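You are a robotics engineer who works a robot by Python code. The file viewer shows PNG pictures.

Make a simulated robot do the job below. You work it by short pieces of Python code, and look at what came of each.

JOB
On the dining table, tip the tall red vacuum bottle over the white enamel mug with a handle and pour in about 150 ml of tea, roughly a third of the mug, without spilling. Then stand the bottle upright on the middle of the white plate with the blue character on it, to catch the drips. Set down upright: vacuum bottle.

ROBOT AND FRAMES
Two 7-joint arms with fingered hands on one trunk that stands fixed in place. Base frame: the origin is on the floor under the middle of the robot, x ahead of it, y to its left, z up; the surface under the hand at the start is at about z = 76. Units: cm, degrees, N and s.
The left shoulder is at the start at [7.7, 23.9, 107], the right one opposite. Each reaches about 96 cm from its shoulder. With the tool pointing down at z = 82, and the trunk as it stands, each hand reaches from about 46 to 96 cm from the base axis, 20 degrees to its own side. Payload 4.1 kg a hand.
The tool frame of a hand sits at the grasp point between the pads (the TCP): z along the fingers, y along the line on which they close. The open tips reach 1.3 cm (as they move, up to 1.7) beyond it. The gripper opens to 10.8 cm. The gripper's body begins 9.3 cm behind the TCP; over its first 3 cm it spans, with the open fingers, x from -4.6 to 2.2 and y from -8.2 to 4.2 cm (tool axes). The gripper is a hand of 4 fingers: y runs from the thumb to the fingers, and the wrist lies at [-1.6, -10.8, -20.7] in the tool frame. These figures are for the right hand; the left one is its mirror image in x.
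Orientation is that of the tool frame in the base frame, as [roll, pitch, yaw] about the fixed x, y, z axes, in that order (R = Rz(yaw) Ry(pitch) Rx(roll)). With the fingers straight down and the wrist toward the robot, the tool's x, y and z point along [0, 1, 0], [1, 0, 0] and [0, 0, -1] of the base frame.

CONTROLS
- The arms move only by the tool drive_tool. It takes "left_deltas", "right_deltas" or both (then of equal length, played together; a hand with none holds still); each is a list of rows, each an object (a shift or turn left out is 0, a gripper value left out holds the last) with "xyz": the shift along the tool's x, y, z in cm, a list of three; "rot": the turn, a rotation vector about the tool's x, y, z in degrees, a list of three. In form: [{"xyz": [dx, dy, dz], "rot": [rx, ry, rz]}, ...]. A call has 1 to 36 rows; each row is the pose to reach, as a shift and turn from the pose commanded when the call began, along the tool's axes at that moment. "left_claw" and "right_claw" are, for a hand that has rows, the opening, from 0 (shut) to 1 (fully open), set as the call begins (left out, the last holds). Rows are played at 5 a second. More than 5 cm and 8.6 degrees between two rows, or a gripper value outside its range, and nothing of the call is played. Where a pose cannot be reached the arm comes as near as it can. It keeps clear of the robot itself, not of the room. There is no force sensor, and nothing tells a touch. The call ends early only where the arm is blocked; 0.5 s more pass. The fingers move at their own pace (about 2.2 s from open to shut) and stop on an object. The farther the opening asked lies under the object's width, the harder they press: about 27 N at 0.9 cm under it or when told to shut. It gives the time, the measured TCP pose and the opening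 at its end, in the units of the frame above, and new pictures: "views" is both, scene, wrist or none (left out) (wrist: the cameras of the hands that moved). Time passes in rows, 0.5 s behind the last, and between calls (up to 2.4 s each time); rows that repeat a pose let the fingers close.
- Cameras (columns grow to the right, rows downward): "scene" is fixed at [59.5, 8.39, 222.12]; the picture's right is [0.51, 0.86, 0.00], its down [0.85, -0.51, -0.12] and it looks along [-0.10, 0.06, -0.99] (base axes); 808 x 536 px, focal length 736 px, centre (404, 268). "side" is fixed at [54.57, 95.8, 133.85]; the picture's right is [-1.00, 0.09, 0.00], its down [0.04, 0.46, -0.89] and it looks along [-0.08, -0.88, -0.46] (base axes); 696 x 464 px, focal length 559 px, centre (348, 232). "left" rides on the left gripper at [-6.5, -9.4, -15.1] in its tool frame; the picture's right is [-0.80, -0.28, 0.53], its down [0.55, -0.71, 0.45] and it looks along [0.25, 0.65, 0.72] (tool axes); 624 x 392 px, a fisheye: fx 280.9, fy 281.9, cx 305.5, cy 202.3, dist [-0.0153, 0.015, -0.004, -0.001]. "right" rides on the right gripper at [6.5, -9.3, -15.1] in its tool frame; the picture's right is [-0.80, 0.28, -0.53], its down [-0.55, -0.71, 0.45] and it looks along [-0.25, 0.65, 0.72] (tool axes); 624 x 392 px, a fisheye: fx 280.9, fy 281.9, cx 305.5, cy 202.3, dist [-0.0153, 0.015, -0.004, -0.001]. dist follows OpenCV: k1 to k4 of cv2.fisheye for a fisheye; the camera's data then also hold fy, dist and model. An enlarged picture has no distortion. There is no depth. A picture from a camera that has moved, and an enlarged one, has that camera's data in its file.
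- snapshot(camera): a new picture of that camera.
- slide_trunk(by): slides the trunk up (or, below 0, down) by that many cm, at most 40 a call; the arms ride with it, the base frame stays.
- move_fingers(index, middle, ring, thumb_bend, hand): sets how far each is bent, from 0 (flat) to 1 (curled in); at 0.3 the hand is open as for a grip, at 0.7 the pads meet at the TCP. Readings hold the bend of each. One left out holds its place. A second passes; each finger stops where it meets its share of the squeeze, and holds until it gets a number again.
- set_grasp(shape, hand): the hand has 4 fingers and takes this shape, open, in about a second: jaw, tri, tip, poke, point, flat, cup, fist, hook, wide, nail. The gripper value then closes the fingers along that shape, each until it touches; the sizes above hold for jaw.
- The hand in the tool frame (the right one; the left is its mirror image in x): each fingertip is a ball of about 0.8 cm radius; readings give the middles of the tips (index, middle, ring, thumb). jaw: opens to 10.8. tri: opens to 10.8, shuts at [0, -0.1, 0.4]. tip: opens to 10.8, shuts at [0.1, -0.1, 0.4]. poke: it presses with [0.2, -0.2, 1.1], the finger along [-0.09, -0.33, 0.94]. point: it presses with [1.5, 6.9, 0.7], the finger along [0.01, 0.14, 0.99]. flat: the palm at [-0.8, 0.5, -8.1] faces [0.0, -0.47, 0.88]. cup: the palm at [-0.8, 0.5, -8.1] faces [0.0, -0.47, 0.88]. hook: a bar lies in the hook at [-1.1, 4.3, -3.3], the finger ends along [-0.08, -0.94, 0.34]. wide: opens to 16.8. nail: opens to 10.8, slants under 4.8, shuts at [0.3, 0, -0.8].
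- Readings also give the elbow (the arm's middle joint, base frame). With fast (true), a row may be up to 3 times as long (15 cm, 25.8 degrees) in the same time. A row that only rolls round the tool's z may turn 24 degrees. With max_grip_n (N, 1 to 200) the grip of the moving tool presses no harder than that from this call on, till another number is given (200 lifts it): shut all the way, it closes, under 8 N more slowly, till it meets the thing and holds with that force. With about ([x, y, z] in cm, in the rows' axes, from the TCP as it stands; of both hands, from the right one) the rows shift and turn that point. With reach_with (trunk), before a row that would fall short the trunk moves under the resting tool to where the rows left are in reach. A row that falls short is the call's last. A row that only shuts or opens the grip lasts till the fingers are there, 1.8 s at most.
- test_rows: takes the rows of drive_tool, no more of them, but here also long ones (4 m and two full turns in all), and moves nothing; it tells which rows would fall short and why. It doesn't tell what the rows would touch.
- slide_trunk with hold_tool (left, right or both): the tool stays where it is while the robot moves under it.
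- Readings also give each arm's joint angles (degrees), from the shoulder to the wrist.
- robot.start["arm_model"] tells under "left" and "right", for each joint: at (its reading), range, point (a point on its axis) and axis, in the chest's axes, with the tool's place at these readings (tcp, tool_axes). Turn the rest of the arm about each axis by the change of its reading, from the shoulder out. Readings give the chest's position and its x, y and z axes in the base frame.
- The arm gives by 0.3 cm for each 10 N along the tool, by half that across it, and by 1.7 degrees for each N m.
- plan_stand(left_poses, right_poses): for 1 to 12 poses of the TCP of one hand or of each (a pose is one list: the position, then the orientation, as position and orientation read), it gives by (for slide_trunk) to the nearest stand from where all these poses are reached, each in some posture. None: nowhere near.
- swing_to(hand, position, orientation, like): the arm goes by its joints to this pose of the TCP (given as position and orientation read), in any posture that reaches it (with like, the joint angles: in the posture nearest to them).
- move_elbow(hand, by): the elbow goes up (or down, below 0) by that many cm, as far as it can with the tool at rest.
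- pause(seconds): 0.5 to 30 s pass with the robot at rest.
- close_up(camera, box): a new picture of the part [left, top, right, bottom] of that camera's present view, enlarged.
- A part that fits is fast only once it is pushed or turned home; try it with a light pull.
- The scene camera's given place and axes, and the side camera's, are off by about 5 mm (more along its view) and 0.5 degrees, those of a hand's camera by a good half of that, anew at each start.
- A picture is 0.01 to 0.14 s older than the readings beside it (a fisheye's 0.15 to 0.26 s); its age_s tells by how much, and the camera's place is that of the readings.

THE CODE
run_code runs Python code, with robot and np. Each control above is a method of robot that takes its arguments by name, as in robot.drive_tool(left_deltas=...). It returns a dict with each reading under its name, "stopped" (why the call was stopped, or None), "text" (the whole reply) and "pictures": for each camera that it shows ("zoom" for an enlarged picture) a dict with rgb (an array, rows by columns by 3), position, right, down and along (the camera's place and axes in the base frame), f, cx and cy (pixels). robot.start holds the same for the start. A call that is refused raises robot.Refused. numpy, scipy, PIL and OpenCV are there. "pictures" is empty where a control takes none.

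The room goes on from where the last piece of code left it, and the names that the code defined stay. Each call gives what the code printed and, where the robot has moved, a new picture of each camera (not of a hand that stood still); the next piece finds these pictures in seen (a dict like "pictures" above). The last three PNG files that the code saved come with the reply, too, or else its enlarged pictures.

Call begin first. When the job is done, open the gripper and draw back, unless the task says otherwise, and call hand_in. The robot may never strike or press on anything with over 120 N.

Request:
begin()

```text
The code runs in /workdir/runs/start0.
clock: 0.0
left_position: [46.43, 37.26, 107.59]
left_orientation: [-179.9, -0.1, 89.9]
left_finger_gap: 10.74
left_shape: jaw
left_bend: [0.3, 0.3, 0.3, 0.3]
left_fingertips: [[-0.92, 6.14, 0.38], [0.97, 6.12, 0.35], [2.78, 6.16, -0.03], [0.67, -6.11, 0.23]]
left_joint angles: [20.8, 113.2, 3.6, 115.7, -78.0, 69.0, -146.6]
left_elbow: [9.21, 58.79, 123.36]
right_position: [67.05, -7.49, 111.39]
right_orientation: [-179.9, 0.1, 90.1]
right_finger_gap: 10.76
right_shape: jaw
right_bend: [0.3, 0.3, 0.3, 0.3]
right_fingertips: [[0.88, 6.08, 0.46], [-1.01, 6.22, 0.42], [-2.8, 6.25, 0.04], [-0.69, -6.17, 0.26]]
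right_joint angles: [85.3, 37.9, -40.6, 103.7, 60.1, -111.2, 67.7]
right_elbow: [45.96, -34.69, 111.65]
trunk travel left (down, up): [-57.5, 36.5]
chest position: [0.49, 0.19, 106.78]
chest axes: [[1.0, -0.0004, -0.0036], [0.0004, 1.0, -0.0014], [0.0036, 0.0014, 1.0]]
at 0 s; pictures: scene, right, left, side
```

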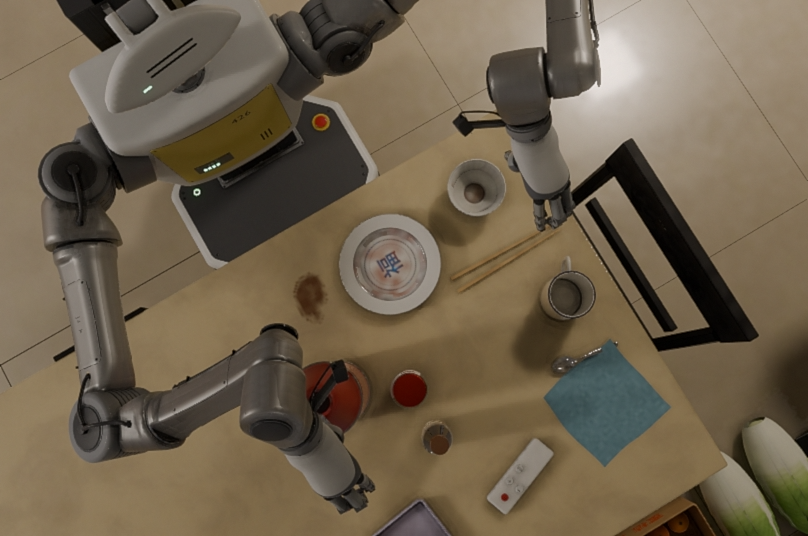

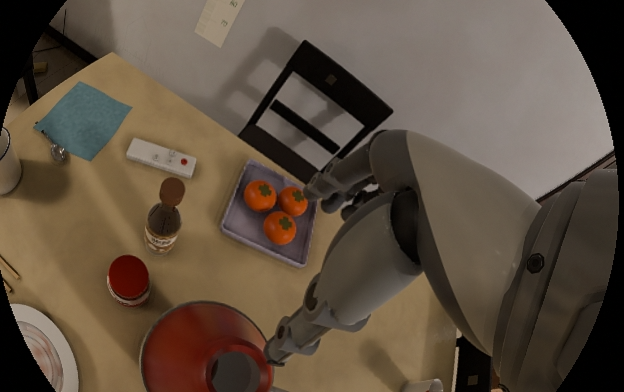

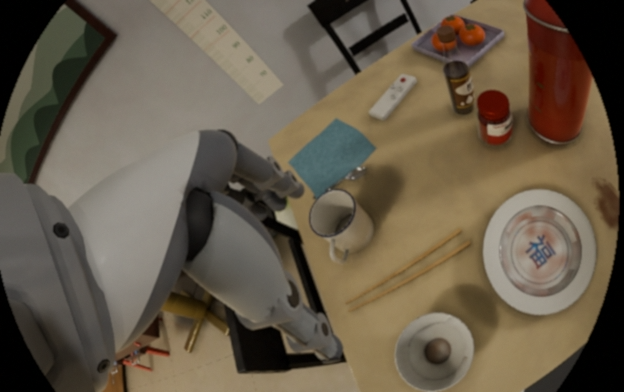

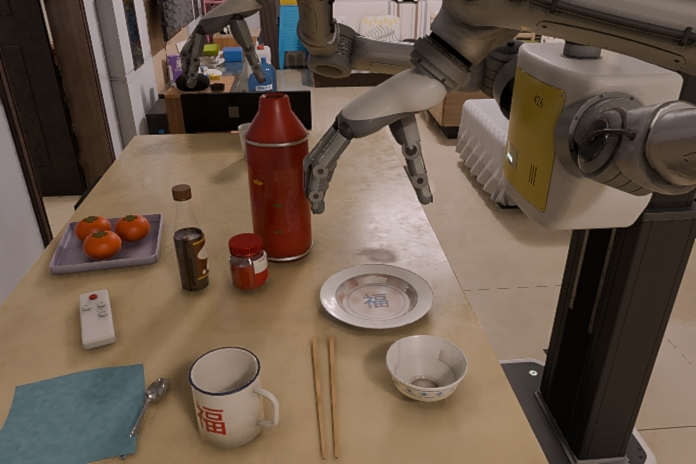

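```python
import json
print(robot.start.keys())
print(json.dumps(robot.start['arm_model'],indent=0,default=str)[:5000])
for k,v in robot.start['pictures'].items():
    print(k,{a:(b if a!='rgb' else b.shape) for a,b in v.items()})
z1=robot.close_up(camera='side',box=[200,70,360,290])
z2=robot.close_up(camera='side',box=[160,330,320,464])
z3=robot.close_up(camera='scene',box=[270,320,420,450])
```

```text
dict_keys(['stopped', 'text', 'clock', 'left_position', 'left_orientation', 'left_finger_gap', 'left_shape', 'left_bend', 'left_fingertips', 'left_joint angles', 'left_elbow', 'right_position', 'right_orientation', 'right_finger_gap', 'right_shape', 'right_bend', 'right_fingertips', 'right_joint angles', 'right_elbow', 'trunk travel left (down, up)', 'chest position', 'chest axes', 'pictures', 'arm_model'])
{
"left": {
"at": [
20.78,
113.17,
3.57,
115.75,
-77.97,
69.02,
-146.56
],
"range": [
[
-66.0,
170.0
],
[
-23.0,
147.0
],
[
-147.0,
147.0
],
[
2.0,
144.0
],
[
-164.0,
164.0
],
[
-115.0,
115.0
],
[
-172.0,
172.0
]
],
"point": [
[
6.62,
16.42,
0.08
],
[
7.39,
23.74,
0.22
],
[
6.95,
34.31,
4.68
],
[
8.79,
58.58,
16.33
],
[
18.76,
55.58,
19.95
],
[
34.67,
38.57,
21.95
],
[
38.01,
38.58,
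17.58
]
],
"axis": [
[
0.0011,
-0.9549,
-0.2968
],
[
0.9338,
-0.1053,
0.342
],
[
0.0384,
-0.9208,
-0.3882
],
[
0.4132,
0.3683,
-0.8328
],
[
-0.8362,
0.5157,
-0.1868
],
[
0.4389,
0.8334,
0.336
],
[
-0.6065,
-0.0012,
0.7951
]
],
"slides": [
false,
false,
false,
false,
false,
false,
false
],
"tcp": [
45.62,
36.98,
1.32
],
"tool_axes": [
[
0.0009,
1.0,
0.0021
],
[
1.0,
-0.0009,
0.0059
],
[
0.0059,
0.0021,
-1.0
]
]
},
"right": {
"at": [
85.3,
37.91,
-40.62,
103.66,
60.07,
-111.23,
67.69
],
"range": [
[
-66.0,
170.0
],
[
-23.0,
147.0
],
[
-147.0,
147.0
],
[
2.0,
144.0
],
[
-164.0,
164.0
],
[
-115.0,
115.0
],
[
-172.0,
172.0
]
],
"point": [
[
6.62,
-16.71,
0.03
],
[
8.78,
-23.49,
1.94
],
[
19.49,
-27.63,
2.33
],
[
45.38,
-34.78,
4.91
],
[
49.11,
-26.19,
10.73
],
[
55.29,
-9.33,
25.69
],
[
58.62,
-9.32,
21.32
]
],
"axis": [
[
-0.001,
-0.9557,
0.2942
],
[
-0.0786,
-0.2932,
-0.9528
],
[
0.932,
-0.3607,
0.0341
],
[
-0.2173,
-0.4812,
0.8493
],
[
0.0617,
0.8616,
0.5039
],
[
0.7358,
-0.3804,
0.5603
],
[
0.6063,
0.0014,
-0.7952
]
],
"slides": [
false,
false,
false,
false,
false,
false,
false
],
"tcp": [
66.22,
-7.67,
5.06
],
"tool_axes": [
[
-0.0003,
1.0,
0.0016
],
[
1.0,
0.0003,
0.0057
],
[
0.0057,
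0.0016,
-1.0
]
]
}
}
scene {'position': array([ 59.5 ,   8.39, 222.12]), 'right': array([0.5111, 0.8595, 0.    ]), 'down': array([ 0.8537, -0.5076, -0.1161]), 'along': array([-0.0998,  0.0593, -0.9932]), 'f': 736.3, 'cx': 404.0, 'cy': 268.0, 'age_s': 0.134, 'rgb': (536, 808, 3)}
right {'position': array([ 57.75,  -0.93, 126.48]), 'right': array([ 0.2847, -0.7978,  0.5315]), 'down': array([-0.7061, -0.5496, -0.4467]), 'along': array([ 0.6484, -0.2482, -0.7198]), 'f': 280.9, 'cx': 305.5, 'cy': 202.3, 'fy': 281.9, 'dist': array([-0.0153,  0.015 , -0.004 , -0.001 ]), 'model': 'fisheye', 'age_s': 0.187, 'rgb': (392, 624, 3)}
left {'position': array([ 37.11,  30.78, 122.84]), 'right': array([-0.2855, -0.7973, -0.5318]), 'down': array([-0.7051,  0.5505, -0.4468]), 'along': array([ 0.6491,  0.2474, -0.7194]), 'f': 280.9, 'cx': 305.5, 'cy': 202.3, 'fy': 281.9, 'dist': array([-0.0153,  0.015 , -0.004 , -0.001 ]), 'model': 'fisheye', 'age_s': 0.238, 'rgb': (392, 624, 3)}
side {'position': array([ 54.57,  95.8 , 133.85]), 'right': array([-0.9962,  0.0867,  0.    ]), 'down': array([ 0.0403,  0.4629, -0.8855]), 'along': array([-0.0767, -0.8822, -0.4646]), 'f': 558.9, 'cx': 348.0, 'cy': 232.0, 'age_s': 0.125, 'rgb': (464, 696, 3)}
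at 0 s; pictures: 002_zoom.png, 003_zoom.png, 004_zoom.png
```

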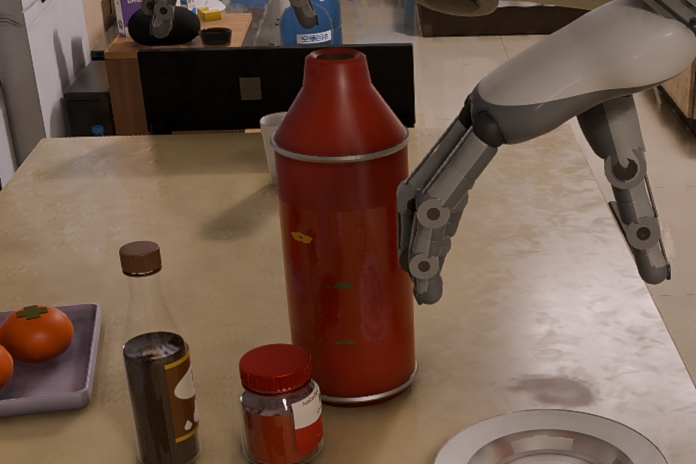

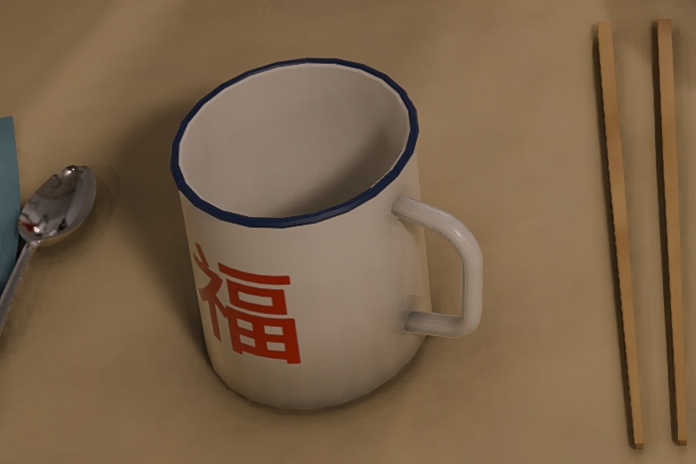

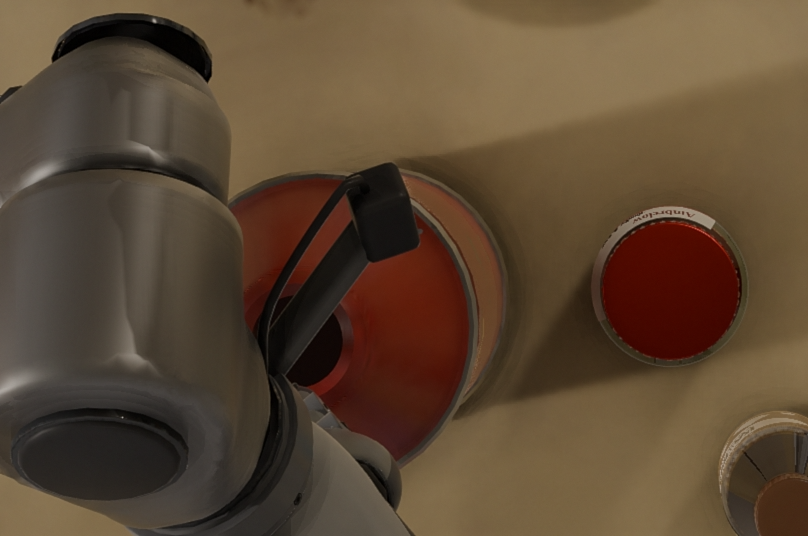

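```python
import cv2
from PIL import Image
from scipy.spatial.transform import Rotation as Rot
np.set_printoptions(precision=2,suppress=True,linewidth=150)
def ray(c,u,v):
    if c.get('model')=='fisheye':
        K=np.array([[c['f'],0,c['cx']],[0,c['fy'],c['cy']],[0,0,1]])
        xd=(u-c['cx'])/c['f']; yd=(v-c['cy'])/c['fy']; thd=np.hypot(xd,yd)
        k=c['dist']; th=thd
        for _ in range(20):
            th=thd/(1+k[0]*th**2+k[1]*th**4+k[2]*th**6+k[3]*th**8)
        d=np.array([np.sin(th)*xd/max(thd,1e-9),np.sin(th)*yd/max(thd,1e-9),np.cos(th)])
    else:
        d=np.array([(u-c['cx'])/c['f'],(v-c['cy'])/c['f'],1.])
    w=d[0]*np.array(c['right'])+d[1]*np.array(c['down'])+d[2]*np.array(c['along'])
    return np.array(c['position'],float),w/np.linalg.norm(w)
def proj(c,P):
    P=np.atleast_2d(P)-np.array(c['position'])
    x=P@np.array(c['right']);y=P@np.array(c['down']);z=P@np.array(c['along'])
    if c.get('model')=='fisheye':
        r=np.hypot(x,y); th=np.arctan2(r,z); k=c['dist']
        thd=th*(1+k[0]*th**2+k[1]*th**4+k[2]*th**6+k[3]*th**8)
        return np.stack([c['cx']+c['f']*thd*x/r,c['cy']+c['fy']*thd*y/r],1)
    return np.stack([c['cx']+c['f']*x/z,c['cy']+c['f']*y/z],1)
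def onz(c,u,v,z):
    o,d=ray(c,u,v); return o+d*(z-o[2])/d[2]
def tri(*obs):
    A=np.zeros((3,3));b=np.zeros(3);rs=[]
    for c,u,v in obs:
        o,d=ray(c,u,v);M=np.eye(3)-np.outer(d,d);A+=M;b+=M@o;rs.append((o,M))
    p=np.linalg.solve(A,b)
    return p,[round(float(np.linalg.norm(M@(p-o))),2) for o,M in rs]
S0=robot.start['pictures']
print(z1['pictures']['zoom'].keys(), {a:b for a,b in z1['pictures']['zoom'].items() if a!='rgb'})
Z1=z1['pictures']['zoom'];Z2=z2['pictures']['zoom'];Z3=z3['pictures']['zoom']
print('mouth',tri((Z1,335,55),(Z3,300,340)))
print('mouth r',tri((Z1,335,55),(S0['right'],237,372)))
print('plate char',tri((S0['scene'],388,265),(S0['side'],376,301),(S0['left'],541,252)))
print('mug rim',tri((S0['scene'],572,295),(S0['side'],225,371),(S0['left'],333,213)))
print('jar',tri((S0['scene'],409,389),(S0['side'],246,242),(S0['right'],128,273)))
print('soy',tri((S0['scene'],439,445),(S0['side'],181,189),(S0['right'],173,189)))
print('remote',tri((S0['scene'],504,497),(S0['side'],93,296),(S0['right'],184,161)))
for p in [(726,463),(520,130),(200,275),(0,393)]: print(onz(S0['scene'],*p,76))
a=robot.close_up(camera='right',box=[120,270,360,392])
b=robot.close_up(camera='scene',box=[325,200,455,330])
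c=robot.close_up(camera='scene',box=[520,245,620,335])
```

```text
dict_keys(['position', 'right', 'down', 'along', 'f', 'cx', 'cy', 'age_s', 'rgb']) {'position': array([ 54.57,  95.8 , 133.85]), 'right': array([-1.  ,  0.09,  0.  ]), 'down': array([ 0.04,  0.46, -0.89]), 'along': array([-0.08, -0.88, -0.46]), 'f': 1178.8, 'cx': 491.4, 'cy': 341.7, 'age_s': 0.125}
mouth (array([ 59.22,  -6.36, 108.55]), [0.01, 0.01])
mouth r (array([ 59.01,  -7.16, 108.34]), [0.24, 0.24])
plate char (array([42.44, 14.28, 76.97]), [0.48, 0.11, 0.57])
mug rim (array([65.66, 40.29, 85.34]), [0.7, 0.32, 0.49])
jar (array([65.27,  5.61, 85.06]), [0.35, 0.09, 0.34])
soy (array([75.35,  5.37, 95.62]), [0.38, 0.24, 0.47])
remote (array([92.07, 10.66, 78.11]), [0.41, 0.23, 0.45])
[109.42  51.31  76.  ]
[32.53 51.99 76.  ]
[ 25.22 -18.6   76.  ]
[ 25.56 -63.52  76.  ]
at 0 s; pictures: 005_zoom.png, 006_zoom.png, 007_zoom.png
```

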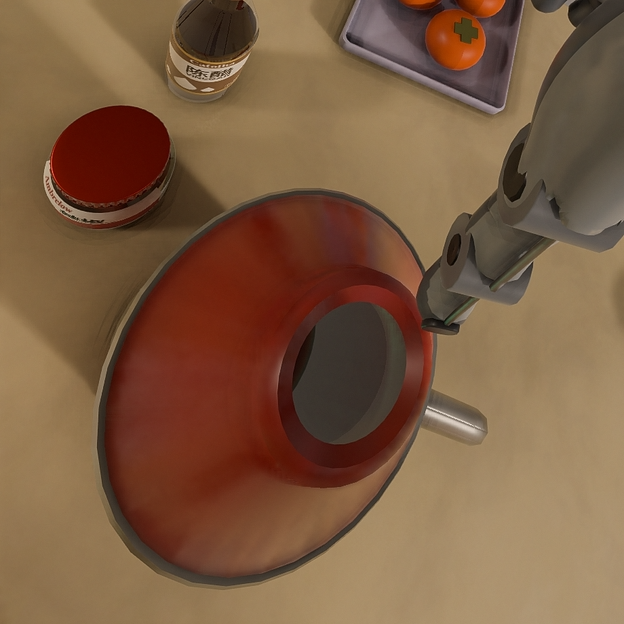

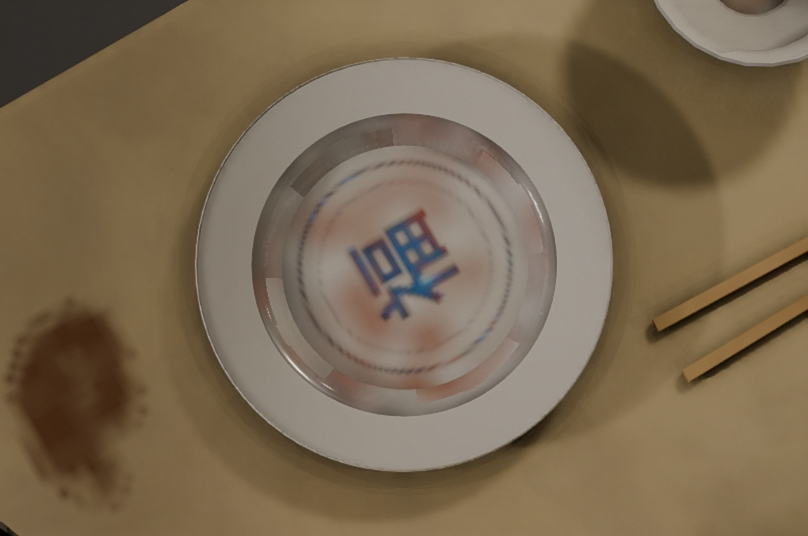

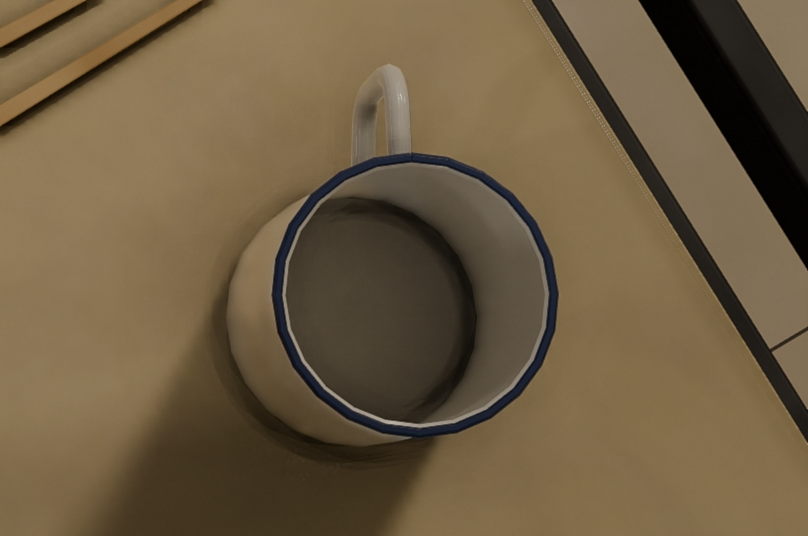

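```python
def Rof(o): return Rot.from_euler('xyz',o,degrees=True).as_matrix()
def Oof(R): return Rot.from_matrix(R).as_euler('xyz',degrees=True)
CMD={h:(np.array(robot.start[h+'_position'],float),Rof(robot.start[h+'_orientation'])) for h in ('left','right')}
LAST=robot.start
def rows_for(h,poses):
    p0,R0=CMD[h]
    return [{'xyz':[float(x) for x in R0.T@(p-p0)],'rot':[float(x) for x in Rot.from_matrix(R0.T@R).as_rotvec(degrees=True)]} for p,R in poses]
def interp(a,b,step=3.,astep=6.,smooth=False,n=None):
    p0,R0=a;p1,R1=b
    rv=Rot.from_matrix(R0.T@R1).as_rotvec()
    k=1.5 if smooth else 1
    if n is None: n=max(1,int(np.ceil(k*np.linalg.norm(p1-p0)/step)),int(np.ceil(k*np.degrees(np.linalg.norm(rv))/astep)))
    out=[]
    for i in range(1,n+1):
        t=i/n
        if smooth: t=3*t*t-2*t**3
        out.append((p0+(p1-p0)*t,R0@Rot.from_rotvec(rv*t).as_matrix()))
    return out
def report(h,r):
    p=np.array(r[h+'_position']);R=Rof(r[h+'_orientation'])
    print(h,'t',r['clock'],'pos',p,'ori',r[h+'_orientation'],'gap',r[h+'_finger_gap'],'err',p-CMD[h][0],'rot',Rot.from_matrix(R@CMD[h][1].T).as_rotvec(degrees=True),'stop',r['stopped'])
    print('   q',r[h+'_joint angles'],'elb',r[h+'_elbow'],'chest z',r['chest position'][2])
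def play(h,poses,quiet=False,**kw):
    global LAST
    for i in range(0,len(poses),36):
        ch=poses[i:i+36]
        r=robot.drive_tool(**{h+'_deltas':rows_for(h,ch)},**kw)
        LAST=r
        CMD[h]=ch[-1]
        if r['stopped']:
            print('STOPPED',r['text']); CMD[h]=(np.array(r[h+'_position'],float),Rof(r[h+'_orientation'])); break
    if not quiet: report(h,r)
    return r
def goto(h,p=None,R=None,step=3.,astep=6.,smooth=True,**kw):
    p=CMD[h][0] if p is None else np.array(p,float); R=CMD[h][1] if R is None else R
    return play(h,interp(CMD[h],(p,R),step,astep,smooth),**kw)
def test(h,poses):
    r=robot.test_rows(**{h+'_deltas':rows_for(h,poses)}); return r['text']
R0=CMD['right'][1]
print(test('right',[(np.array([67,-7.5,119.]),R0),(np.array([62,-42,119.]),R0),(np.array([62,-42,108.]),R0)]))
goto('right',[67,-7.5,119])
r=goto('right',[62,-42,117])
print(r['text'])
```

```text
every row is in reach
right fingertips at the last pose, as now bent (base frame): [[67.9, -41.1, 107.6], [68.0, -43.0, 107.6], [68.0, -44.8, 108.0], [55.7, -42.7, 107.8]]
right t 1.9 pos [ 66.66  -7.44 119.1 ] ori [-179.9, 0.1, 90.1] gap 10.76 err [-0.34  0.06  0.1 ] rot [0. 0. 0.] stop None
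   q [100.3, 44.9, -51.1, 96.7, 73.9, -104.2, 68.2] elb [43.37, -35.65, 121.75] chest z 106.78
right t 6.5 pos [ 61.92 -42.12 117.06] ori [-179.8, 0.1, 90.1] gap 10.76 err [-0.08 -0.12  0.06] rot [-0.   0.1 -0. ] stop None
   q [82.1, 86.1, -43.1, 103.8, 88.0, -89.7, 38.7] elb [25.16, -56.54, 119.0] chest z 106.73
clock: 6.5
left_position: [46.34, 37.26, 107.66]
left_orientation: [-179.9, -0.1, 89.9]
left_finger_gap: 10.74
left_shape: jaw
left_bend: [0.3, 0.3, 0.3, 0.3]
left_fingertips: [[-0.92, 6.14, 0.38], [0.97, 6.12, 0.35], [2.78, 6.16, -0.03], [0.67, -6.11, 0.23]]
left_joint angles: [20.5, 113.4, 3.5, 115.6, -77.7, 68.8, -146.8]
left_elbow: [9.49, 58.54, 123.14]
right_position: [61.92, -42.12, 117.06]
right_orientation: [-179.8, 0.1, 90.1]
right_finger_gap: 10.76
right_shape: jaw
right_bend: [0.3, 0.3, 0.3, 0.3]
right_fingertips: [[0.88, 6.08, 0.46], [-1.01, 6.22, 0.42], [-2.8, 6.25, 0.04], [-0.69, -6.17, 0.26]]
right_joint angles: [82.1, 86.1, -43.1, 103.8, 88.0, -89.7, 38.7]
right_elbow: [25.16, -56.54, 119.0]
right joints allow a turn about the tool's z of: [140.0, -90.0]
trunk travel left (down, up): [-57.5, 36.5]
chest position: [0.19, 0.02, 106.73]
chest axes: [[1.0, 0.0, -0.0029], [0.0, 1.0, -0.0001], [0.0029, 0.0001, 1.0]]
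at 7 s; pictures: scene, right, side
```

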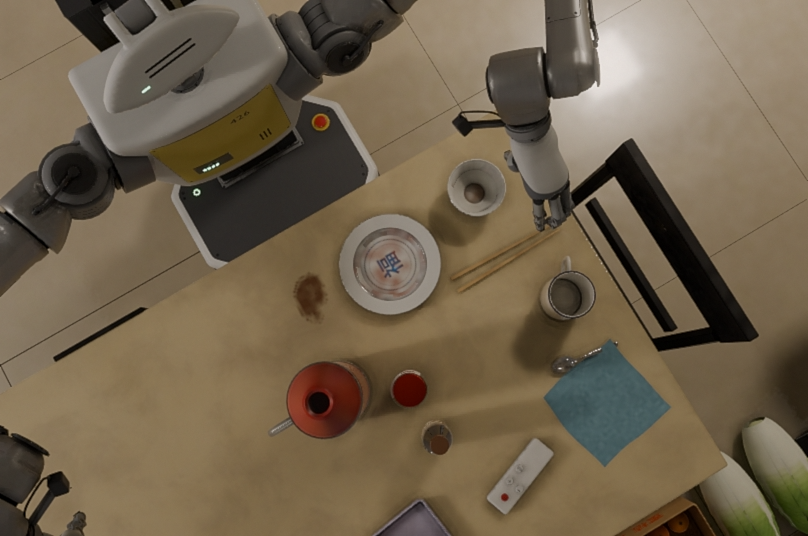

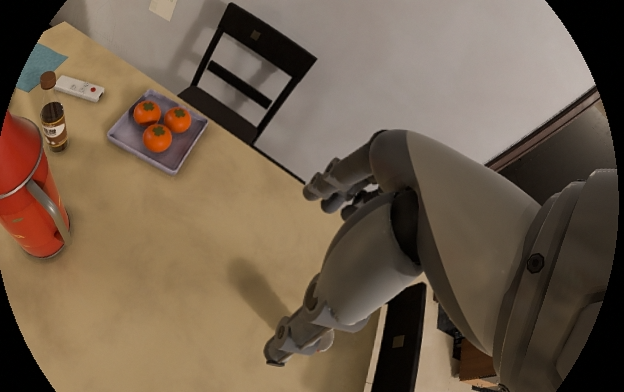

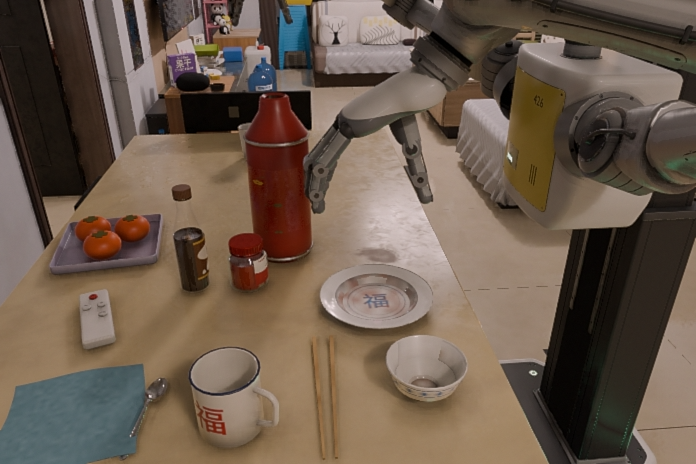

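```python
S1=dict(seen)
ZA=robot.close_up(camera='scene',box=[260,350,380,450])['pictures']['zoom']
ZB=robot.close_up(camera='right',box=[0,110,120,270])['pictures']['zoom']
ZC=robot.close_up(camera='side',box=[220,85,340,270])['pictures']['zoom']
```

```text
at 7 s; pictures: 012_zoom.png, 013_zoom.png, 014_zoom.png
```

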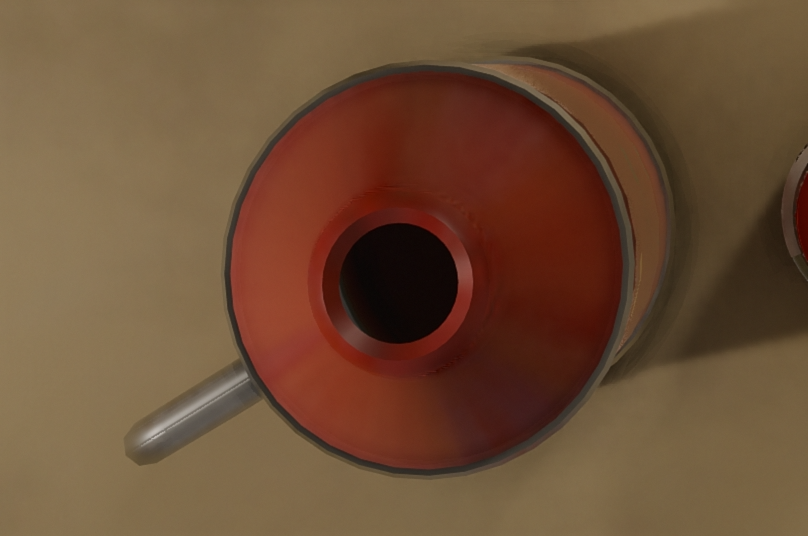

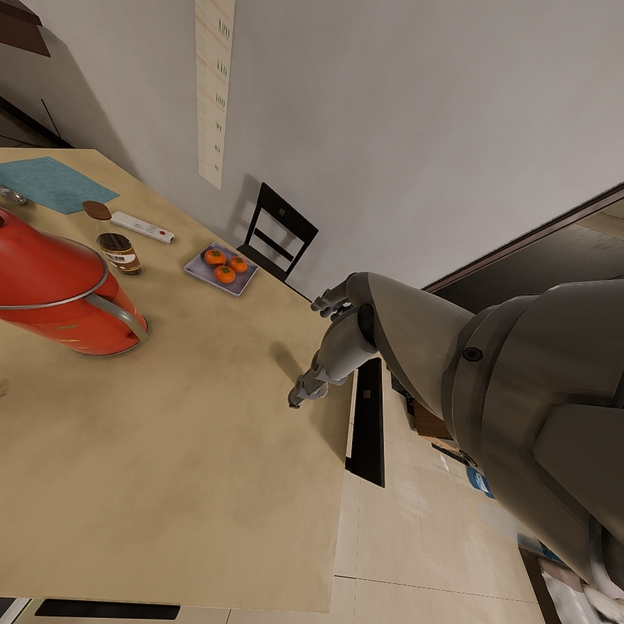

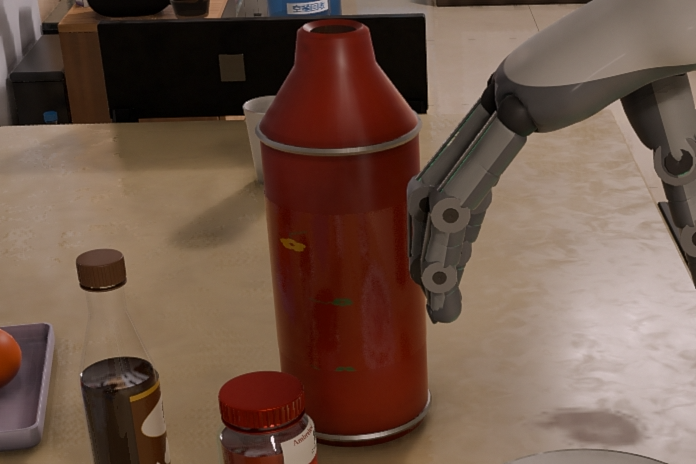

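```python
from scipy.optimize import least_squares
def circ_fit(obs,x0):
    # obs: list of (cam,u,v) on a horizontal circle; params cx,cy,z,r
    def f(x):
        out=[]
        for c,u,v in obs:
            p=onz(c,u,v,x[2]); out.append(np.hypot(p[0]-x[0],p[1]-x[1])-x[3])
        return out
    s=least_squares(f,x0); return s.x,np.abs(s.fun).max()
print('shoulder ring',circ_fit([(ZA,224,271),(ZA,634,271),(ZA,429,64),(ZA,429,479),(ZC,256,128),(ZC,421,122),(ZC,340,153)],[59,-7,101,6.3]))
print('mouth top',circ_fit([(ZA,322,283),(ZA,473,283),(ZA,397,208),(ZA,397,360),(ZC,303,27),(ZC,362,26),(ZC,333,34),(ZC,333,20)],[59,-7,108,2.2]))
print('bottom ring',circ_fit([(ZA,676,235),(ZA,510,57),(ZA,630,110),(ZA,640,335),(ZC,431,398),(ZC,350,441),(ZC,400,428)],[59,-7,77,6.3]))
ZP=b['pictures']['zoom'];ZM=c['pictures']['zoom']
print('mug rim',circ_fit([(ZM,273,295),(ZM,558,295),(ZM,415,153),(ZM,415,437),(Z2,171,160),(Z2,419,125),(Z2,320,58),(Z2,272,228)],[65,40,85,4.4]))
print('plate rim',circ_fit([(ZP,195,265),(ZP,613,265),(ZP,404,57),(ZP,404,472),(S0['side'],320,295),(S0['side'],433,297),(S0['side'],376,265),(S0['side'],378,328)],[42,14,78,10]))
print('handle tip',onz(ZA,125,455,97))
AM=robot.start['arm_model']
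def fk(h,q,chest=np.array([0.3,0.05,106.75]),all=False):
    m=AM[h];R=np.eye(3);t=np.zeros(3);pts=[]
    for i in range(7):
        a=np.array(m['axis'][i]);a=a/np.linalg.norm(a);p=np.array(m['point'][i])
        pts.append(R@p+t+chest)
        Ri=Rot.from_rotvec(a*np.radians(q[i]-m['at'][i])).as_matrix()
        t=t+R@(p-Ri@p);R=R@Ri
    P=R@np.array(m['tcp'])+t+chest; RR=R@np.array(m['tool_axes']).T
    return (P,RR,np.array(pts)) if all else (P,RR)
print(fk('right',LAST['right_joint angles']))
def ik(h,p,R,q0,chest=np.array([0.3,0.05,106.75]),w=0.002):
    rg=np.array(AM[h]['range'])
    def f(q):
        P,RR=fk(h,q,chest)
        return np.r_[P-p,30*Rot.from_matrix(RR@R.T).as_rotvec(),w*(q-q0)]
    s=least_squares(f,np.clip(q0,rg[:,0]+1.1,rg[:,1]-1.1),bounds=(rg[:,0]+1,rg[:,1]-1))
    return s.x,np.linalg.norm(s.fun[:6])
def RL(phi,tilt=0):
    a=np.radians(phi)
    z=np.array([np.cos(a),np.sin(a),0]);y=np.array([-np.sin(a),np.cos(a),0]);x=np.cross(y,z)
    return Rot.from_rotvec(-z*np.radians(tilt)).as_matrix()@np.stack([x,y,z],1)
print(RL(0,90))
Pg=np.array([59,-7,92.])
for name,p,R in [('pre',np.array([50,12,104.]),RL(-60)),('grasp',Pg,RL(-60)),('lift',np.array([55,20,106.]),RL(-30)),('pour',np.array([59,22,93.]),RL(-20,100)),('plate',np.array([42.4,14.3,93]),RL(-80))]:
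    print(name,test('left',[(p,R)]))
```

```text
shoulder ring (array([ 59.26,  -6.48, 101.13,   6.18]), np.float64(0.09341324622283409))
mouth top (array([ 59.22,  -6.52, 108.57,   2.11]), np.float64(0.058596796142235785))
bottom ring (array([59.44, -6.47, 77.6 ,  6.34]), np.float64(0.20137379292204294))
mug rim (array([65.6 , 40.69, 86.05,  4.45]), np.float64(0.4046867873560309))
plate rim (array([42.79, 15.02, 78.9 ,  9.86]), np.float64(0.2496230790120073))
handle tip [ 59.41 -17.94  97.  ]
(array([ 61.37, -42.1 , 117.38]), array([[-0.,  1.,  0.],
       [ 1.,  0., -0.],
       [-0.,  0., -1.]]))
[[ 0.  0.  1.]
 [-1.  0.  0.]
 [-0. -1.  0.]]
pre every row is in reach
left fingertips at the last pose, as now bent (base frame): [[55.2, 14.7, 105.1], [55.3, 14.8, 103.2], [55.1, 15.1, 101.4], [44.6, 8.8, 103.5]]
grasp left hand would fall short: row 1 (row 1: joint 1, 2, 5 at its end (1 is at the shoulder); short by 16.2 cm and 32.0 degrees; another posture of the arm reaches the last pose; with reach_with the robot looks for a place from which the rows are in reach)
left fingertips at the last pose, as now bent (base frame): [[64.3, -4.3, 93.2], [64.4, -4.3, 91.3], [64.2, -3.9, 89.5], [53.6, -10.2, 91.6]]
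lift left hand would fall short: row 1 (row 1: joint 1, 4 at its end (1 is at the shoulder); short by 4.9 cm and 26.0 degrees; the last pose is in reach with the trunk moved by -10.0 cm; with reach_with the robot looks for a place from which the rows are in reach)
left fingertips at the last pose, as now bent (base frame): [[58.1, 25.1, 107.1], [58.2, 25.2, 105.2], [57.8, 25.4, 103.4], [51.9, 14.6, 105.5]]
pour every row is in reach
left fingertips at the last pose, as now bent (base frame): [[59.1, 21.7, 87.1], [58.4, 19.9, 87.3], [57.5, 18.4, 87.6], [59.1, 22.3, 99.3]]
plate every row is in reach
left fingertips at the last pose, as now bent (base frame): [[48.2, 14.9, 94.1], [48.3, 15.0, 92.2], [48.3, 15.4, 90.4], [36.2, 13.0, 92.5]]
at 7 s; pictures: scene, side
```

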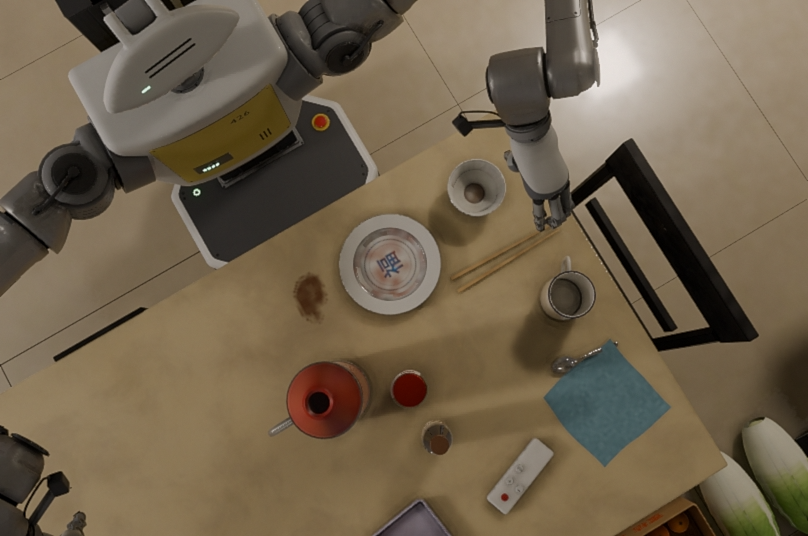

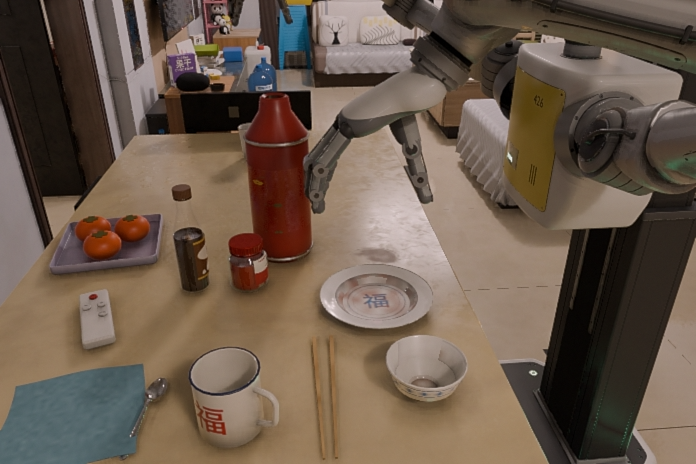

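```python
rng=np.random.default_rng(0)
rg=np.array(AM['left']['range'])
def sols(h,p,R,n=40,chest=np.array([0.3,0.05,106.75])):
    out=[]
    for i in range(n):
        q0=rng.uniform(rg[:,0],rg[:,1])
        q,e=ik(h,p,R,q0,chest,w=0.0005)
        if e<0.1:
            m=np.min(np.minimum(q-rg[:,0],rg[:,1]-q))
            out.append((q,m,fk(h,q,chest,True)[2]))
    return out
for name,p,R in [('grasp',Pg,RL(-60)),('pour',np.array([59,22,93.]),RL(-20,100)),('plate',np.array([42.4,14.3,93]),RL(-80))]:
    print(name)
    ss=sols('left',p,R)
    for q,m,pts in sorted(ss,key=lambda s:(np.sign(s[0][5]),s[2][3][2])):
        print('  ',np.round(q),round(m),'elb',np.round(pts[3]),'wr',np.round(pts[5]))
```

```text
grasp
   [ 16.   5. -42. 117. -32. -45. 129.] 27 elb [20. 24. 71.] wr [39.  6. 90.]
   [  3. -20. -29. 120. -15. -41.  86.] 3 elb [12.  9. 72.] wr [39.  6. 90.]
   [  3. -22. -28. 120. -13. -41.  82.] 1 elb [11.  8. 72.] wr [39.  6. 90.]
   [  3. -22. -28. 120. -13. -41.  82.] 1 elb [11.  8. 72.] wr [39.  6. 90.]
   [  3. -22. -28. 120. -13. -41.  82.] 1 elb [11.  8. 72.] wr [39.  6. 90.]
   [ 28.  21. -56. 117. -37. -54. 155.] 17 elb [28. 33. 76.] wr [39.  6. 90.]
   [ 39.  29. -67. 117. -38. -62. 171.] 1 elb [33. 37. 82.] wr [39.  6. 90.]
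   [ 39.  29. -67. 117. -38. -62. 171.] 1 elb [33. 37. 82.] wr [39.  6. 90.]
   [  55.   36.  -85.  117.  -36.  -71. -171.] 1 elb [39. 39. 91.] wr [39.  6. 90.]
   [  60.   37.  -90.  118.  -36.  -74. -166.] 6 elb [41. 39. 93.] wr [39.  6. 90.]
   [  73.   38. -104.  118.  -32.  -81. -153.] 19 elb [ 44.  37. 101.] wr [39.  6. 90.]
   [   4.  -18.   -9.  119. -163.   41. -120.] 1 elb [13. 11. 71.] wr [39.  6. 90.]
   [   4.  -18.   -9.  119. -163.   41. -120.] 1 elb [13. 11. 71.] wr [39.  6. 90.]
   [   4.  -18.   -9.  119. -163.   41. -120.] 1 elb [13. 11. 71.] wr [39.  6. 90.]
   [   4.  -18.   -9.  119. -163.   41. -120.] 1 elb [13. 11. 71.] wr [39.  6. 90.]
   [   4.  -18.   -9.  119. -163.   41. -120.] 1 elb [13. 11. 71.] wr [39.  6. 90.]
   [   4.  -18.   -9.  119. -163.   41. -120.] 1 elb [13. 11. 71.] wr [39.  6. 90.]
   [   4.  -19.   -8.  119. -162.   41. -122.] 2 elb [12. 11. 71.] wr [39.  6. 90.]
   [   3.  -20.   -8.  119. -162.   41. -124.] 2 elb [12. 10. 71.] wr [39.  6. 90.]
   [   3.  -22.   -7.  118. -160.   41. -127.] 1 elb [12.  9. 72.] wr [39.  6. 90.]
   [   3.  -22.   -7.  118. -160.   41. -127.] 1 elb [12.  9. 72.] wr [39.  6. 90.]
   [ 39.  30. -47. 128. 163.  63. -31.] 1 elb [34. 38. 82.] wr [39.  6. 90.]
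   [ 39.  30. -47. 128. 163.  63. -31.] 1 elb [34. 38. 82.] wr [39.  6. 90.]
   [ 45.  34. -54. 128. 162.  67. -23.] 2 elb [36. 39. 86.] wr [39.  6. 90.]
   [ 66.  39. -77. 128. 161.  78.   0.] 3 elb [43. 38. 98.] wr [39.  6. 90.]
   [ 69.  39. -80. 128. 162.  80.   3.] 2 elb [ 43.  38. 100.] wr [39.  6. 90.]
   [ 77.  38. -88. 128. 163.  84.  11.] 1 elb [ 45.  36. 104.] wr [39.  6. 90.]
   [ 77.  38. -88. 128. 163.  84.  11.] 1 elb [ 45.  36. 104.] wr [39.  6. 90.]
pour
   [  23.    8.    2.  143.   27. -110. -167.] 1 elb [25. 28. 73.] wr [ 40.  29. 104.]
   [ 117.  -22.  128.  131.  -42. -100.   80.] 1 elb [ 38.  -2. 115.] wr [ 40.  29. 104.]
   [ 117.  -22.  128.  131.  -42. -100.   80.] 1 elb [ 38.  -2. 115.] wr [ 40.  29. 104.]
   [  88.   86. -115.  140.    2.  -37.  -70.] 4 elb [ 25.  57. 117.] wr [ 40.  29. 104.]
   [120. -19. 133. 130. -44. -97.  77.] 4 elb [ 38.  -1. 118.] wr [ 40.  29. 104.]
   [  93.   86. -121.  140.   -1.  -36.  -66.] 4 elb [ 26.  56. 119.] wr [ 40.  29. 104.]
   [126.  -9. 143. 129. -48. -89.  67.] 4 elb [ 38.   2. 124.] wr [ 40.  29. 104.]
   [-65. 138.  37. 130. -13. -27. -43.] 1 elb [ 25.  52. 124.] wr [ 40.  29. 104.]
   [-65. 138.  37. 130. -13. -27. -43.] 1 elb [ 25.  52. 124.] wr [ 40.  29. 104.]
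   [ 113.   80. -146.  135.  -18.  -32.  -43.] 1 elb [ 28.  53. 125.] wr [ 40.  29. 104.]
   [128.  -7. 146. 129. -49. -87.  65.] 1 elb [ 38.   4. 125.] wr [ 40.  29. 104.]
   [-61. 140.  32. 129. -17. -26. -36.] 5 elb [ 25.  51. 125.] wr [ 40.  29. 104.]
   [  26.   -1.   32.  132. -149.  114.  -17.] 1 elb [27. 23. 74.] wr [ 40.  29. 104.]
   [  26.   61.  -12.  128. -123.   67.   37.] 16 elb [23. 56. 92.] wr [ 40.  29. 104.]
   [  33.   71.  -25.  128. -123.   57.   46.] 16 elb [23. 58. 99.] wr [ 40.  29. 104.]
   [  36.   74.  -29.  128. -123.   55.   48.] 16 elb [ 24.  58. 101.] wr [ 40.  29. 104.]
   [  37.   75.  -30.  128. -123.   54.   49.] 16 elb [ 24.  58. 102.] wr [ 40.  29. 104.]
   [  46.   80.  -41.  129. -124.   49.   55.] 15 elb [ 24.  59. 106.] wr [ 40.  29. 104.]
   [  50.   81.  -47.  129. -125.   46.   58.] 15 elb [ 24.  59. 108.] wr [ 40.  29. 104.]
   [  60.   84.  -59.  130. -127.   43.   64.] 14 elb [ 25.  58. 111.] wr [ 40.  29. 104.]
   [  62.   84.  -62.  130. -128.   42.   65.] 14 elb [ 25.  58. 112.] wr [ 40.  29. 104.]
   [  66.   85.  -66.  130. -129.   41.   67.] 14 elb [ 25.  58. 113.] wr [ 40.  29. 104.]
   [  87.   85.  -91.  131. -136.   36.   79.] 13 elb [ 26.  56. 118.] wr [ 40.  29. 104.]
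   [  96.   84. -101.  132. -139.   34.   85.] 12 elb [ 27.  55. 120.] wr [ 40.  29. 104.]
   [ 112.   80. -120.  133. -150.   32.  101.] 11 elb [ 28.  52. 125.] wr [ 40.  29. 104.]
   [ -52.  146.   43.  129. -160.   26.  123.] 1 elb [ 27.  47. 130.] wr [ 40.  29. 104.]
plate
   [-10.  57. -27. 143. -15. -11. 146.] 1 elb [ 4. 55. 85.] wr [28. 33. 91.]
   [-10.  57. -27. 143. -15. -11. 146.] 1 elb [ 4. 55. 85.] wr [28. 33. 91.]
   [-10.  57. -27. 143. -15. -11. 146.] 1 elb [ 4. 55. 85.] wr [28. 33. 91.]
   [-10.  57. -27. 143. -15. -11. 146.] 1 elb [ 4. 55. 85.] wr [28. 33. 91.]
   [-10.  57. -27. 143. -15. -11. 146.] 1 elb [ 4. 55. 85.] wr [28. 33. 91.]
   [-10.  57. -27. 143. -15. -11. 146.] 1 elb [ 4. 55. 85.] wr [28. 33. 91.]
   [-10.  57. -27. 143. -15. -11. 146.] 1 elb [ 4. 55. 85.] wr [28. 33. 91.]
   [-10.  57. -27. 143. -15. -11. 146.] 1 elb [ 4. 55. 85.] wr [28. 33. 91.]
   [-10.  57. -27. 143. -15. -11. 146.] 1 elb [ 4. 55. 85.] wr [28. 33. 91.]
   [-10.  58. -27. 142. -20. -11. 151.] 2 elb [ 4. 55. 85.] wr [28. 33. 91.]
   [ -9.  60. -28. 139. -37.  -8. 171.] 1 elb [ 5. 56. 86.] wr [28. 33. 91.]
   [  47.   88.  -92.  135.  -84.  -42. -122.] 9 elb [ 20.  60. 108.] wr [28. 33. 91.]
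   [  48.   88.  -92.  135.  -84.  -42. -122.] 9 elb [ 20.  60. 108.] wr [28. 33. 91.]
   [  74.   85. -124.  135.  -84.  -54. -120.] 9 elb [ 25.  58. 113.] wr [28. 33. 91.]
   [  78.   84. -129.  135.  -84.  -56. -120.] 9 elb [ 26.  58. 113.] wr [28. 33. 91.]
   [  84.   81. -137.  135.  -83.  -60. -119.] 9 elb [ 27.  56. 115.] wr [28. 33. 91.]
   [ -11.   18.   11.  134.  -99.   51. -134.] 10 elb [ 2. 36. 71.] wr [28. 33. 91.]
   [ -12.   25.    7.  134.  -98.   44. -132.] 10 elb [ 2. 40. 72.] wr [28. 33. 91.]
   [ -12.   37.    1.  133.  -97.   31. -129.] 11 elb [ 2. 47. 76.] wr [28. 33. 91.]
   [  -7.   63.  -12.  135. -113.    6.  -99.] 9 elb [ 6. 58. 89.] wr [28. 33. 91.]
   [  -6.   65.  -11.  136. -127.    6.  -82.] 8 elb [ 7. 58. 90.] wr [28. 33. 91.]
   [  -4.   71.  -10.  143. -163.   11.  -40.] 1 elb [ 8. 60. 93.] wr [28. 33. 91.]
at 7 s; pictures: none, as the robot has not moved
```

```python
def best(h,p,R,q0,dz):
    chest=np.array([0.3,0.05,106.75+dz])
    def f(q):
        P,RR=fk(h,q,chest)
        mid=rg.mean(1);half=(rg[:,1]-rg[:,0])/2
        m=np.minimum(q-rg[:,0],rg[:,1]-q)
        return np.r_[10*(P-p),300*Rot.from_matrix(RR@R.T).as_rotvec(),5/(m+3)]
    s=least_squares(f,q0,bounds=(rg[:,0],rg[:,1]))
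    q=s.x;pts=fk(h,q,chest,True)[2]
    return q,round(np.min(np.minimum(q-rg[:,0],rg[:,1]-q))),np.round(pts[3]),np.round(pts[5]),round(np.linalg.norm(s.fun[:6])/10,2)
MUG=np.array([65.6,40.5,85.6])
for dz in (0,10,20):
    print('dz',dz)
    for phi in (-50,-65,-80):
        q,*x=best('left',Pg,RL(phi),np.array([73,38,-104,118,-32,-81,-153.]),dz);print('  grasp',phi,np.round(q),*x)
    for phi in (-50,-25,0,15):
        d=np.array([-np.sin(np.radians(phi)),np.cos(np.radians(phi)),0])
        for t in (45,95):
            q,*x=best('left',MUG-18*d+[0,0,7 if t>50 else 10],RL(phi,t),np.array([88,86,-115,135,2,-37,-70.]),dz);print('  pour',phi,t,np.round(q),*x)
    for phi in (-70,-90,-110):
        q,*x=best('left',np.array([42.6,14.6,93]),RL(phi),np.array([48,88,-92,135,-84,-42,-122.]),dz);print('  plate',phi,np.round(q),*x)
```

```text
dz 0
  grasp -50 [  79.   31. -110.  119.  -23.  -98. -150.] 17 [ 46.  32. 102.] [37.  2. 90.] 0.0
  grasp -65 [  80.   40. -113.  118.  -34.  -77. -144.] 26 [ 45.  37. 105.] [40.  7. 90.] 0.0
  grasp -80 [  75.   47. -105.  111.  -49.  -51. -137.] 33 [ 42.  42. 104.] [45. 11. 90.] 0.0
  pour -50 45 [  86.  107. -124.  138.  -40.  -25. -105.] 6 [ 12.  60. 118.] [ 32.  39. 102.] 0.0
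  pour -50 95 [ -1.  76.  -0. 117. -73.  50. -31.] 27 [10. 61. 98.] [ 38.  44. 104.] 0.0
  pour -25 45 [ 110.   72. -147.  144.   -9.  -74.  -94.] 0 [ 32.  50. 124.] [ 36.  25. 102.] 0.6
  pour -25 95 [ 100.   89. -132.  137.   -9.  -28.  -67.] 7 [ 23.  57. 120.] [ 39.  32. 104.] 0.0
  pour 0 45 [ 101.   55. -120.  134.   29.  -97.  -91.] 10 [ 40.  42. 120.] [ 45.  14. 102.] 0.0
  pour 0 95 [  93.   70. -115.  134.   15.  -61.  -61.] 10 [ 34.  51. 118.] [ 45.  22. 104.] 0.0
  pour 15 45 [ 108.   44. -124.  120.   49.  -95.  -84.] 20 [ 43.  35. 123.] [ 53.   9. 102.] 0.0
  pour 15 95 [ 77.  61. -89. 125.  27. -80. -68.] 19 [ 38.  48. 109.] [ 50.  17. 104.] 0.0
  plate -70 [  71.   81. -127.  140.  -74.  -67. -134.] 4 [ 26.  58. 110.] [25. 30. 91.] 0.0
  plate -90 [  34.   89.  -66.  129. -109.  -26.  -92.] 15 [ 18.  61. 107.] [32. 35. 91.] 0.0
  plate -110 [  78.   85. -108.  119. -133.  -42.  -62.] 25 [ 26.  57. 114.] [40. 38. 91.] 0.0
dz 10
  grasp -50 [  65.   28. -109.  106.  -34.  -93. -149.] 22 [ 43.  32. 103.] [37.  2. 90.] 0.0
  grasp -65 [  66.   35. -109.  105.  -45.  -72. -143.] 29 [ 43.  37. 105.] [40.  7. 90.] 0.0
  grasp -80 [  59.   42.  -96.   99.  -63.  -45. -135.] 37 [ 40.  42. 104.] [45. 11. 90.] 0.0
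  pour -50 45 [ 46.  96. -94. 129. -52. -32. -99.] 15 [ 16.  61. 121.] [ 32.  39. 102.] 0.0
  pour -50 95 [ -3.  73. -13. 113. -75.  40. -42.] 31 [  9.  60. 105.] [ 38.  44. 104.] 0.0
  pour -25 45 [  26.   63.  -62.  137.  -15.  -77. -142.] 7 [ 22.  56. 101.] [ 36.  25. 102.] 0.0
  pour -25 95 [  72.   83. -115.  130.  -23.  -32.  -62.] 14 [ 26.  58. 122.] [ 39.  32. 104.] 0.0
  pour 0 45 [  87.   50. -121.  126.   19.  -98.  -88.] 17 [ 43.  42. 121.] [ 45.  14. 102.] 0.0
  pour 0 95 [ 50.  62. -78. 127.   6. -69. -82.] 17 [ 32.  53. 108.] [ 45.  22. 104.] 0.0
  pour 15 45 [  96.   39. -124.  113.   41.  -96.  -79.] 19 [ 45.  34. 125.] [ 53.   9. 102.] 0.0
  pour 15 95 [ 59.  54. -82. 117.  13. -80. -72.] 27 [ 37.  48. 108.] [ 50.  17. 104.] 0.0
  plate -70 [ -16.   50.  -22.  126. -105.   -4. -129.] 18 [ 0. 52. 92.] [25. 30. 91.] 0.0
  plate -90 [  37.   79.  -82.  119. -114.  -36.  -96.] 25 [ 21.  59. 111.] [32. 35. 91.] 0.0
  plate -110 [  66.   75. -108.  109. -133.  -48.  -71.] 31 [ 29.  56. 117.] [40. 38. 91.] 0.0
dz 20
  grasp -50 [  52.   23. -105.   90.  -45.  -84. -147.] 25 [ 38.  32. 105.] [37.  2. 90.] 0.0
  grasp -65 [  50.   31. -100.   89.  -59.  -63. -141.] 31 [ 37.  37. 106.] [40.  7. 90.] 0.0
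  grasp -80 [  34.   32.  -68.   83.  -97.  -24. -124.] 48 [ 30.  40. 100.] [45. 11. 90.] 0.0
  pour -50 45 [  17.   82.  -69.  117.  -59.  -29. -103.] 27 [ 14.  61. 120.] [ 32.  39. 102.] 0.0
  pour -50 95 [ -1.  69. -29. 104. -68.  30. -59.] 40 [  9.  59. 112.] [ 38.  44. 104.] 0.0
  pour -25 45 [  30.   62.  -78.  124.  -27.  -71. -126.] 20 [ 23.  55. 110.] [ 36.  25. 102.] 0.0
  pour -25 95 [ 45.  74. -95. 119. -28. -31. -68.] 25 [ 25.  58. 121.] [ 39.  32. 104.] 0.0
  pour 0 45 [  27.   34.  -58.  107.  -25.  -92. -141.] 23 [26. 41. 98.] [ 45.  14. 102.] 0.0
  pour 0 95 [ 38.  54. -75. 115.  -5. -63. -83.] 29 [ 29.  51. 110.] [ 45.  22. 104.] 0.0
  pour 15 45 [  82.   35. -122.  103.   33.  -96.  -79.] 19 [ 46.  34. 125.] [ 53.   9. 102.] 0.0
  pour 15 95 [ 43.  45. -74. 105.  -0. -75. -78.] 39 [ 33.  46. 108.] [ 50.  17. 104.] 0.0
  plate -70 [   4.   62.  -59.  111. -105.  -36. -123.] 33 [ 11.  56. 107.] [25. 30. 91.] 0.0
  plate -90 [  35.   69.  -89.  104. -119.  -45.  -96.] 40 [ 23.  57. 115.] [32. 35. 91.] 0.0
  plate -110 [  57.   64. -110.   94. -133.  -56.  -76.] 31 [ 32.  53. 120.] [40. 38. 91.] 0.0
at 7 s; pictures: none, as the robot has not moved
```

```python
def sync(h,r): CMD[h]=(np.array(r[h+'_position'],float),Rof(r[h+'_orientation']))
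r=robot.slide_trunk(by=20); print(r['text']); sync('left',r); sync('right',r)
p=np.array([58,22,122.]);R=RL(-75)
q,*x=best('left',p,R,np.array([50,70,-95,110,-90,-45,-120.]),20);print(np.round(q),x)
r=robot.swing_to(hand='left',position=list(p),orientation=[float(x) for x in Oof(R)],like=[float(x) for x in q])
CMD['left']=(p,R); report('left',r); print(r['text'])
```

```text
clock: 9.6
left_position: [46.31, 37.22, 127.54]
left_orientation: [-179.8, -0.1, 89.9]
left_finger_gap: 10.74
left_shape: jaw
left_bend: [0.3, 0.3, 0.3, 0.3]
left_fingertips: [[-0.92, 6.14, 0.38], [0.97, 6.12, 0.35], [2.78, 6.16, -0.03], [0.67, -6.11, 0.23]]
left_joint angles: [21.3, 113.1, 2.9, 115.7, -77.9, 69.0, -146.7]
left_elbow: [9.25, 58.94, 142.88]
right_position: [61.85, -41.99, 136.78]
right_orientation: [-179.8, 0.1, 90.1]
right_finger_gap: 10.76
right_shape: jaw
right_bend: [0.3, 0.3, 0.3, 0.3]
right_fingertips: [[0.88, 6.08, 0.46], [-1.01, 6.22, 0.42], [-2.8, 6.25, 0.04], [-0.69, -6.17, 0.26]]
right_joint angles: [82.1, 86.3, -43.4, 104.0, 88.1, -89.4, 38.8]
right_elbow: [25.34, -56.73, 138.75]
trunk travel left (down, up): [-77.5, 16.5]
chest position: [0.31, -0.03, 126.76]
chest axes: [[1.0, 0.0, -0.0031], [0.0, 1.0, -0.0001], [0.0031, 0.0001, 1.0]]
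[  35.   89.  -45.  116. -103.  -11.  -81.] [28, array([ 18.,  61., 128.]), array([ 42.,  39., 120.]), np.float64(0.0)]
solution.py:74: UserWarning: Gimbal lock detected. Setting third angle to zero since it is not possible to uniquely determine all angles.
left t 12.4 pos [ 58.08  22.02 121.96] ori [94.5, 89.8, 19.6] gap 10.75 err [ 0.08  0.02 -0.04] rot [ 0.07 -0.19  0.1 ] stop None
   q [33.1, 88.8, -42.8, 116.4, -100.7, -11.2, -83.3] elb [17.93, 61.13, 127.59] chest z 126.89
clock: 12.4
left_position: [58.08, 22.02, 121.96]
left_orientation: [94.5, 89.8, 19.6]
left_finger_gap: 10.75
left_shape: jaw
left_bend: [0.3, 0.3, 0.3, 0.3]
left_fingertips: [[-0.92, 6.14, 0.38], [0.97, 6.12, 0.35], [2.78, 6.16, -0.03], [0.67, -6.11, 0.23]]
left_joint angles: [33.1, 88.8, -42.8, 116.4, -100.7, -11.2, -83.3]
left_elbow: [17.93, 61.13, 127.59]
right_position: [61.8, -42.06, 137.02]
right_orientation: [-179.9, 0.1, 90.1]
right_finger_gap: 10.76
right_shape: jaw
right_bend: [0.3, 0.3, 0.3, 0.3]
right_fingertips: [[0.88, 6.08, 0.46], [-1.01, 6.22, 0.42], [-2.8, 6.25, 0.04], [-0.69, -6.17, 0.26]]
right_joint angles: [81.8, 86.4, -43.0, 104.1, 88.0, -89.5, 38.9]
right_elbow: [24.67, -56.61, 139.2]
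trunk travel left (down, up): [-77.5, 16.5]
chest position: [0.44, -0.03, 126.89]
chest axes: [[1.0, 0.0, -0.0032], [0.0, 1.0, 0.0], [0.0032, 0.0, 1.0]]
at 12 s; pictures: scene, right, left, side
```

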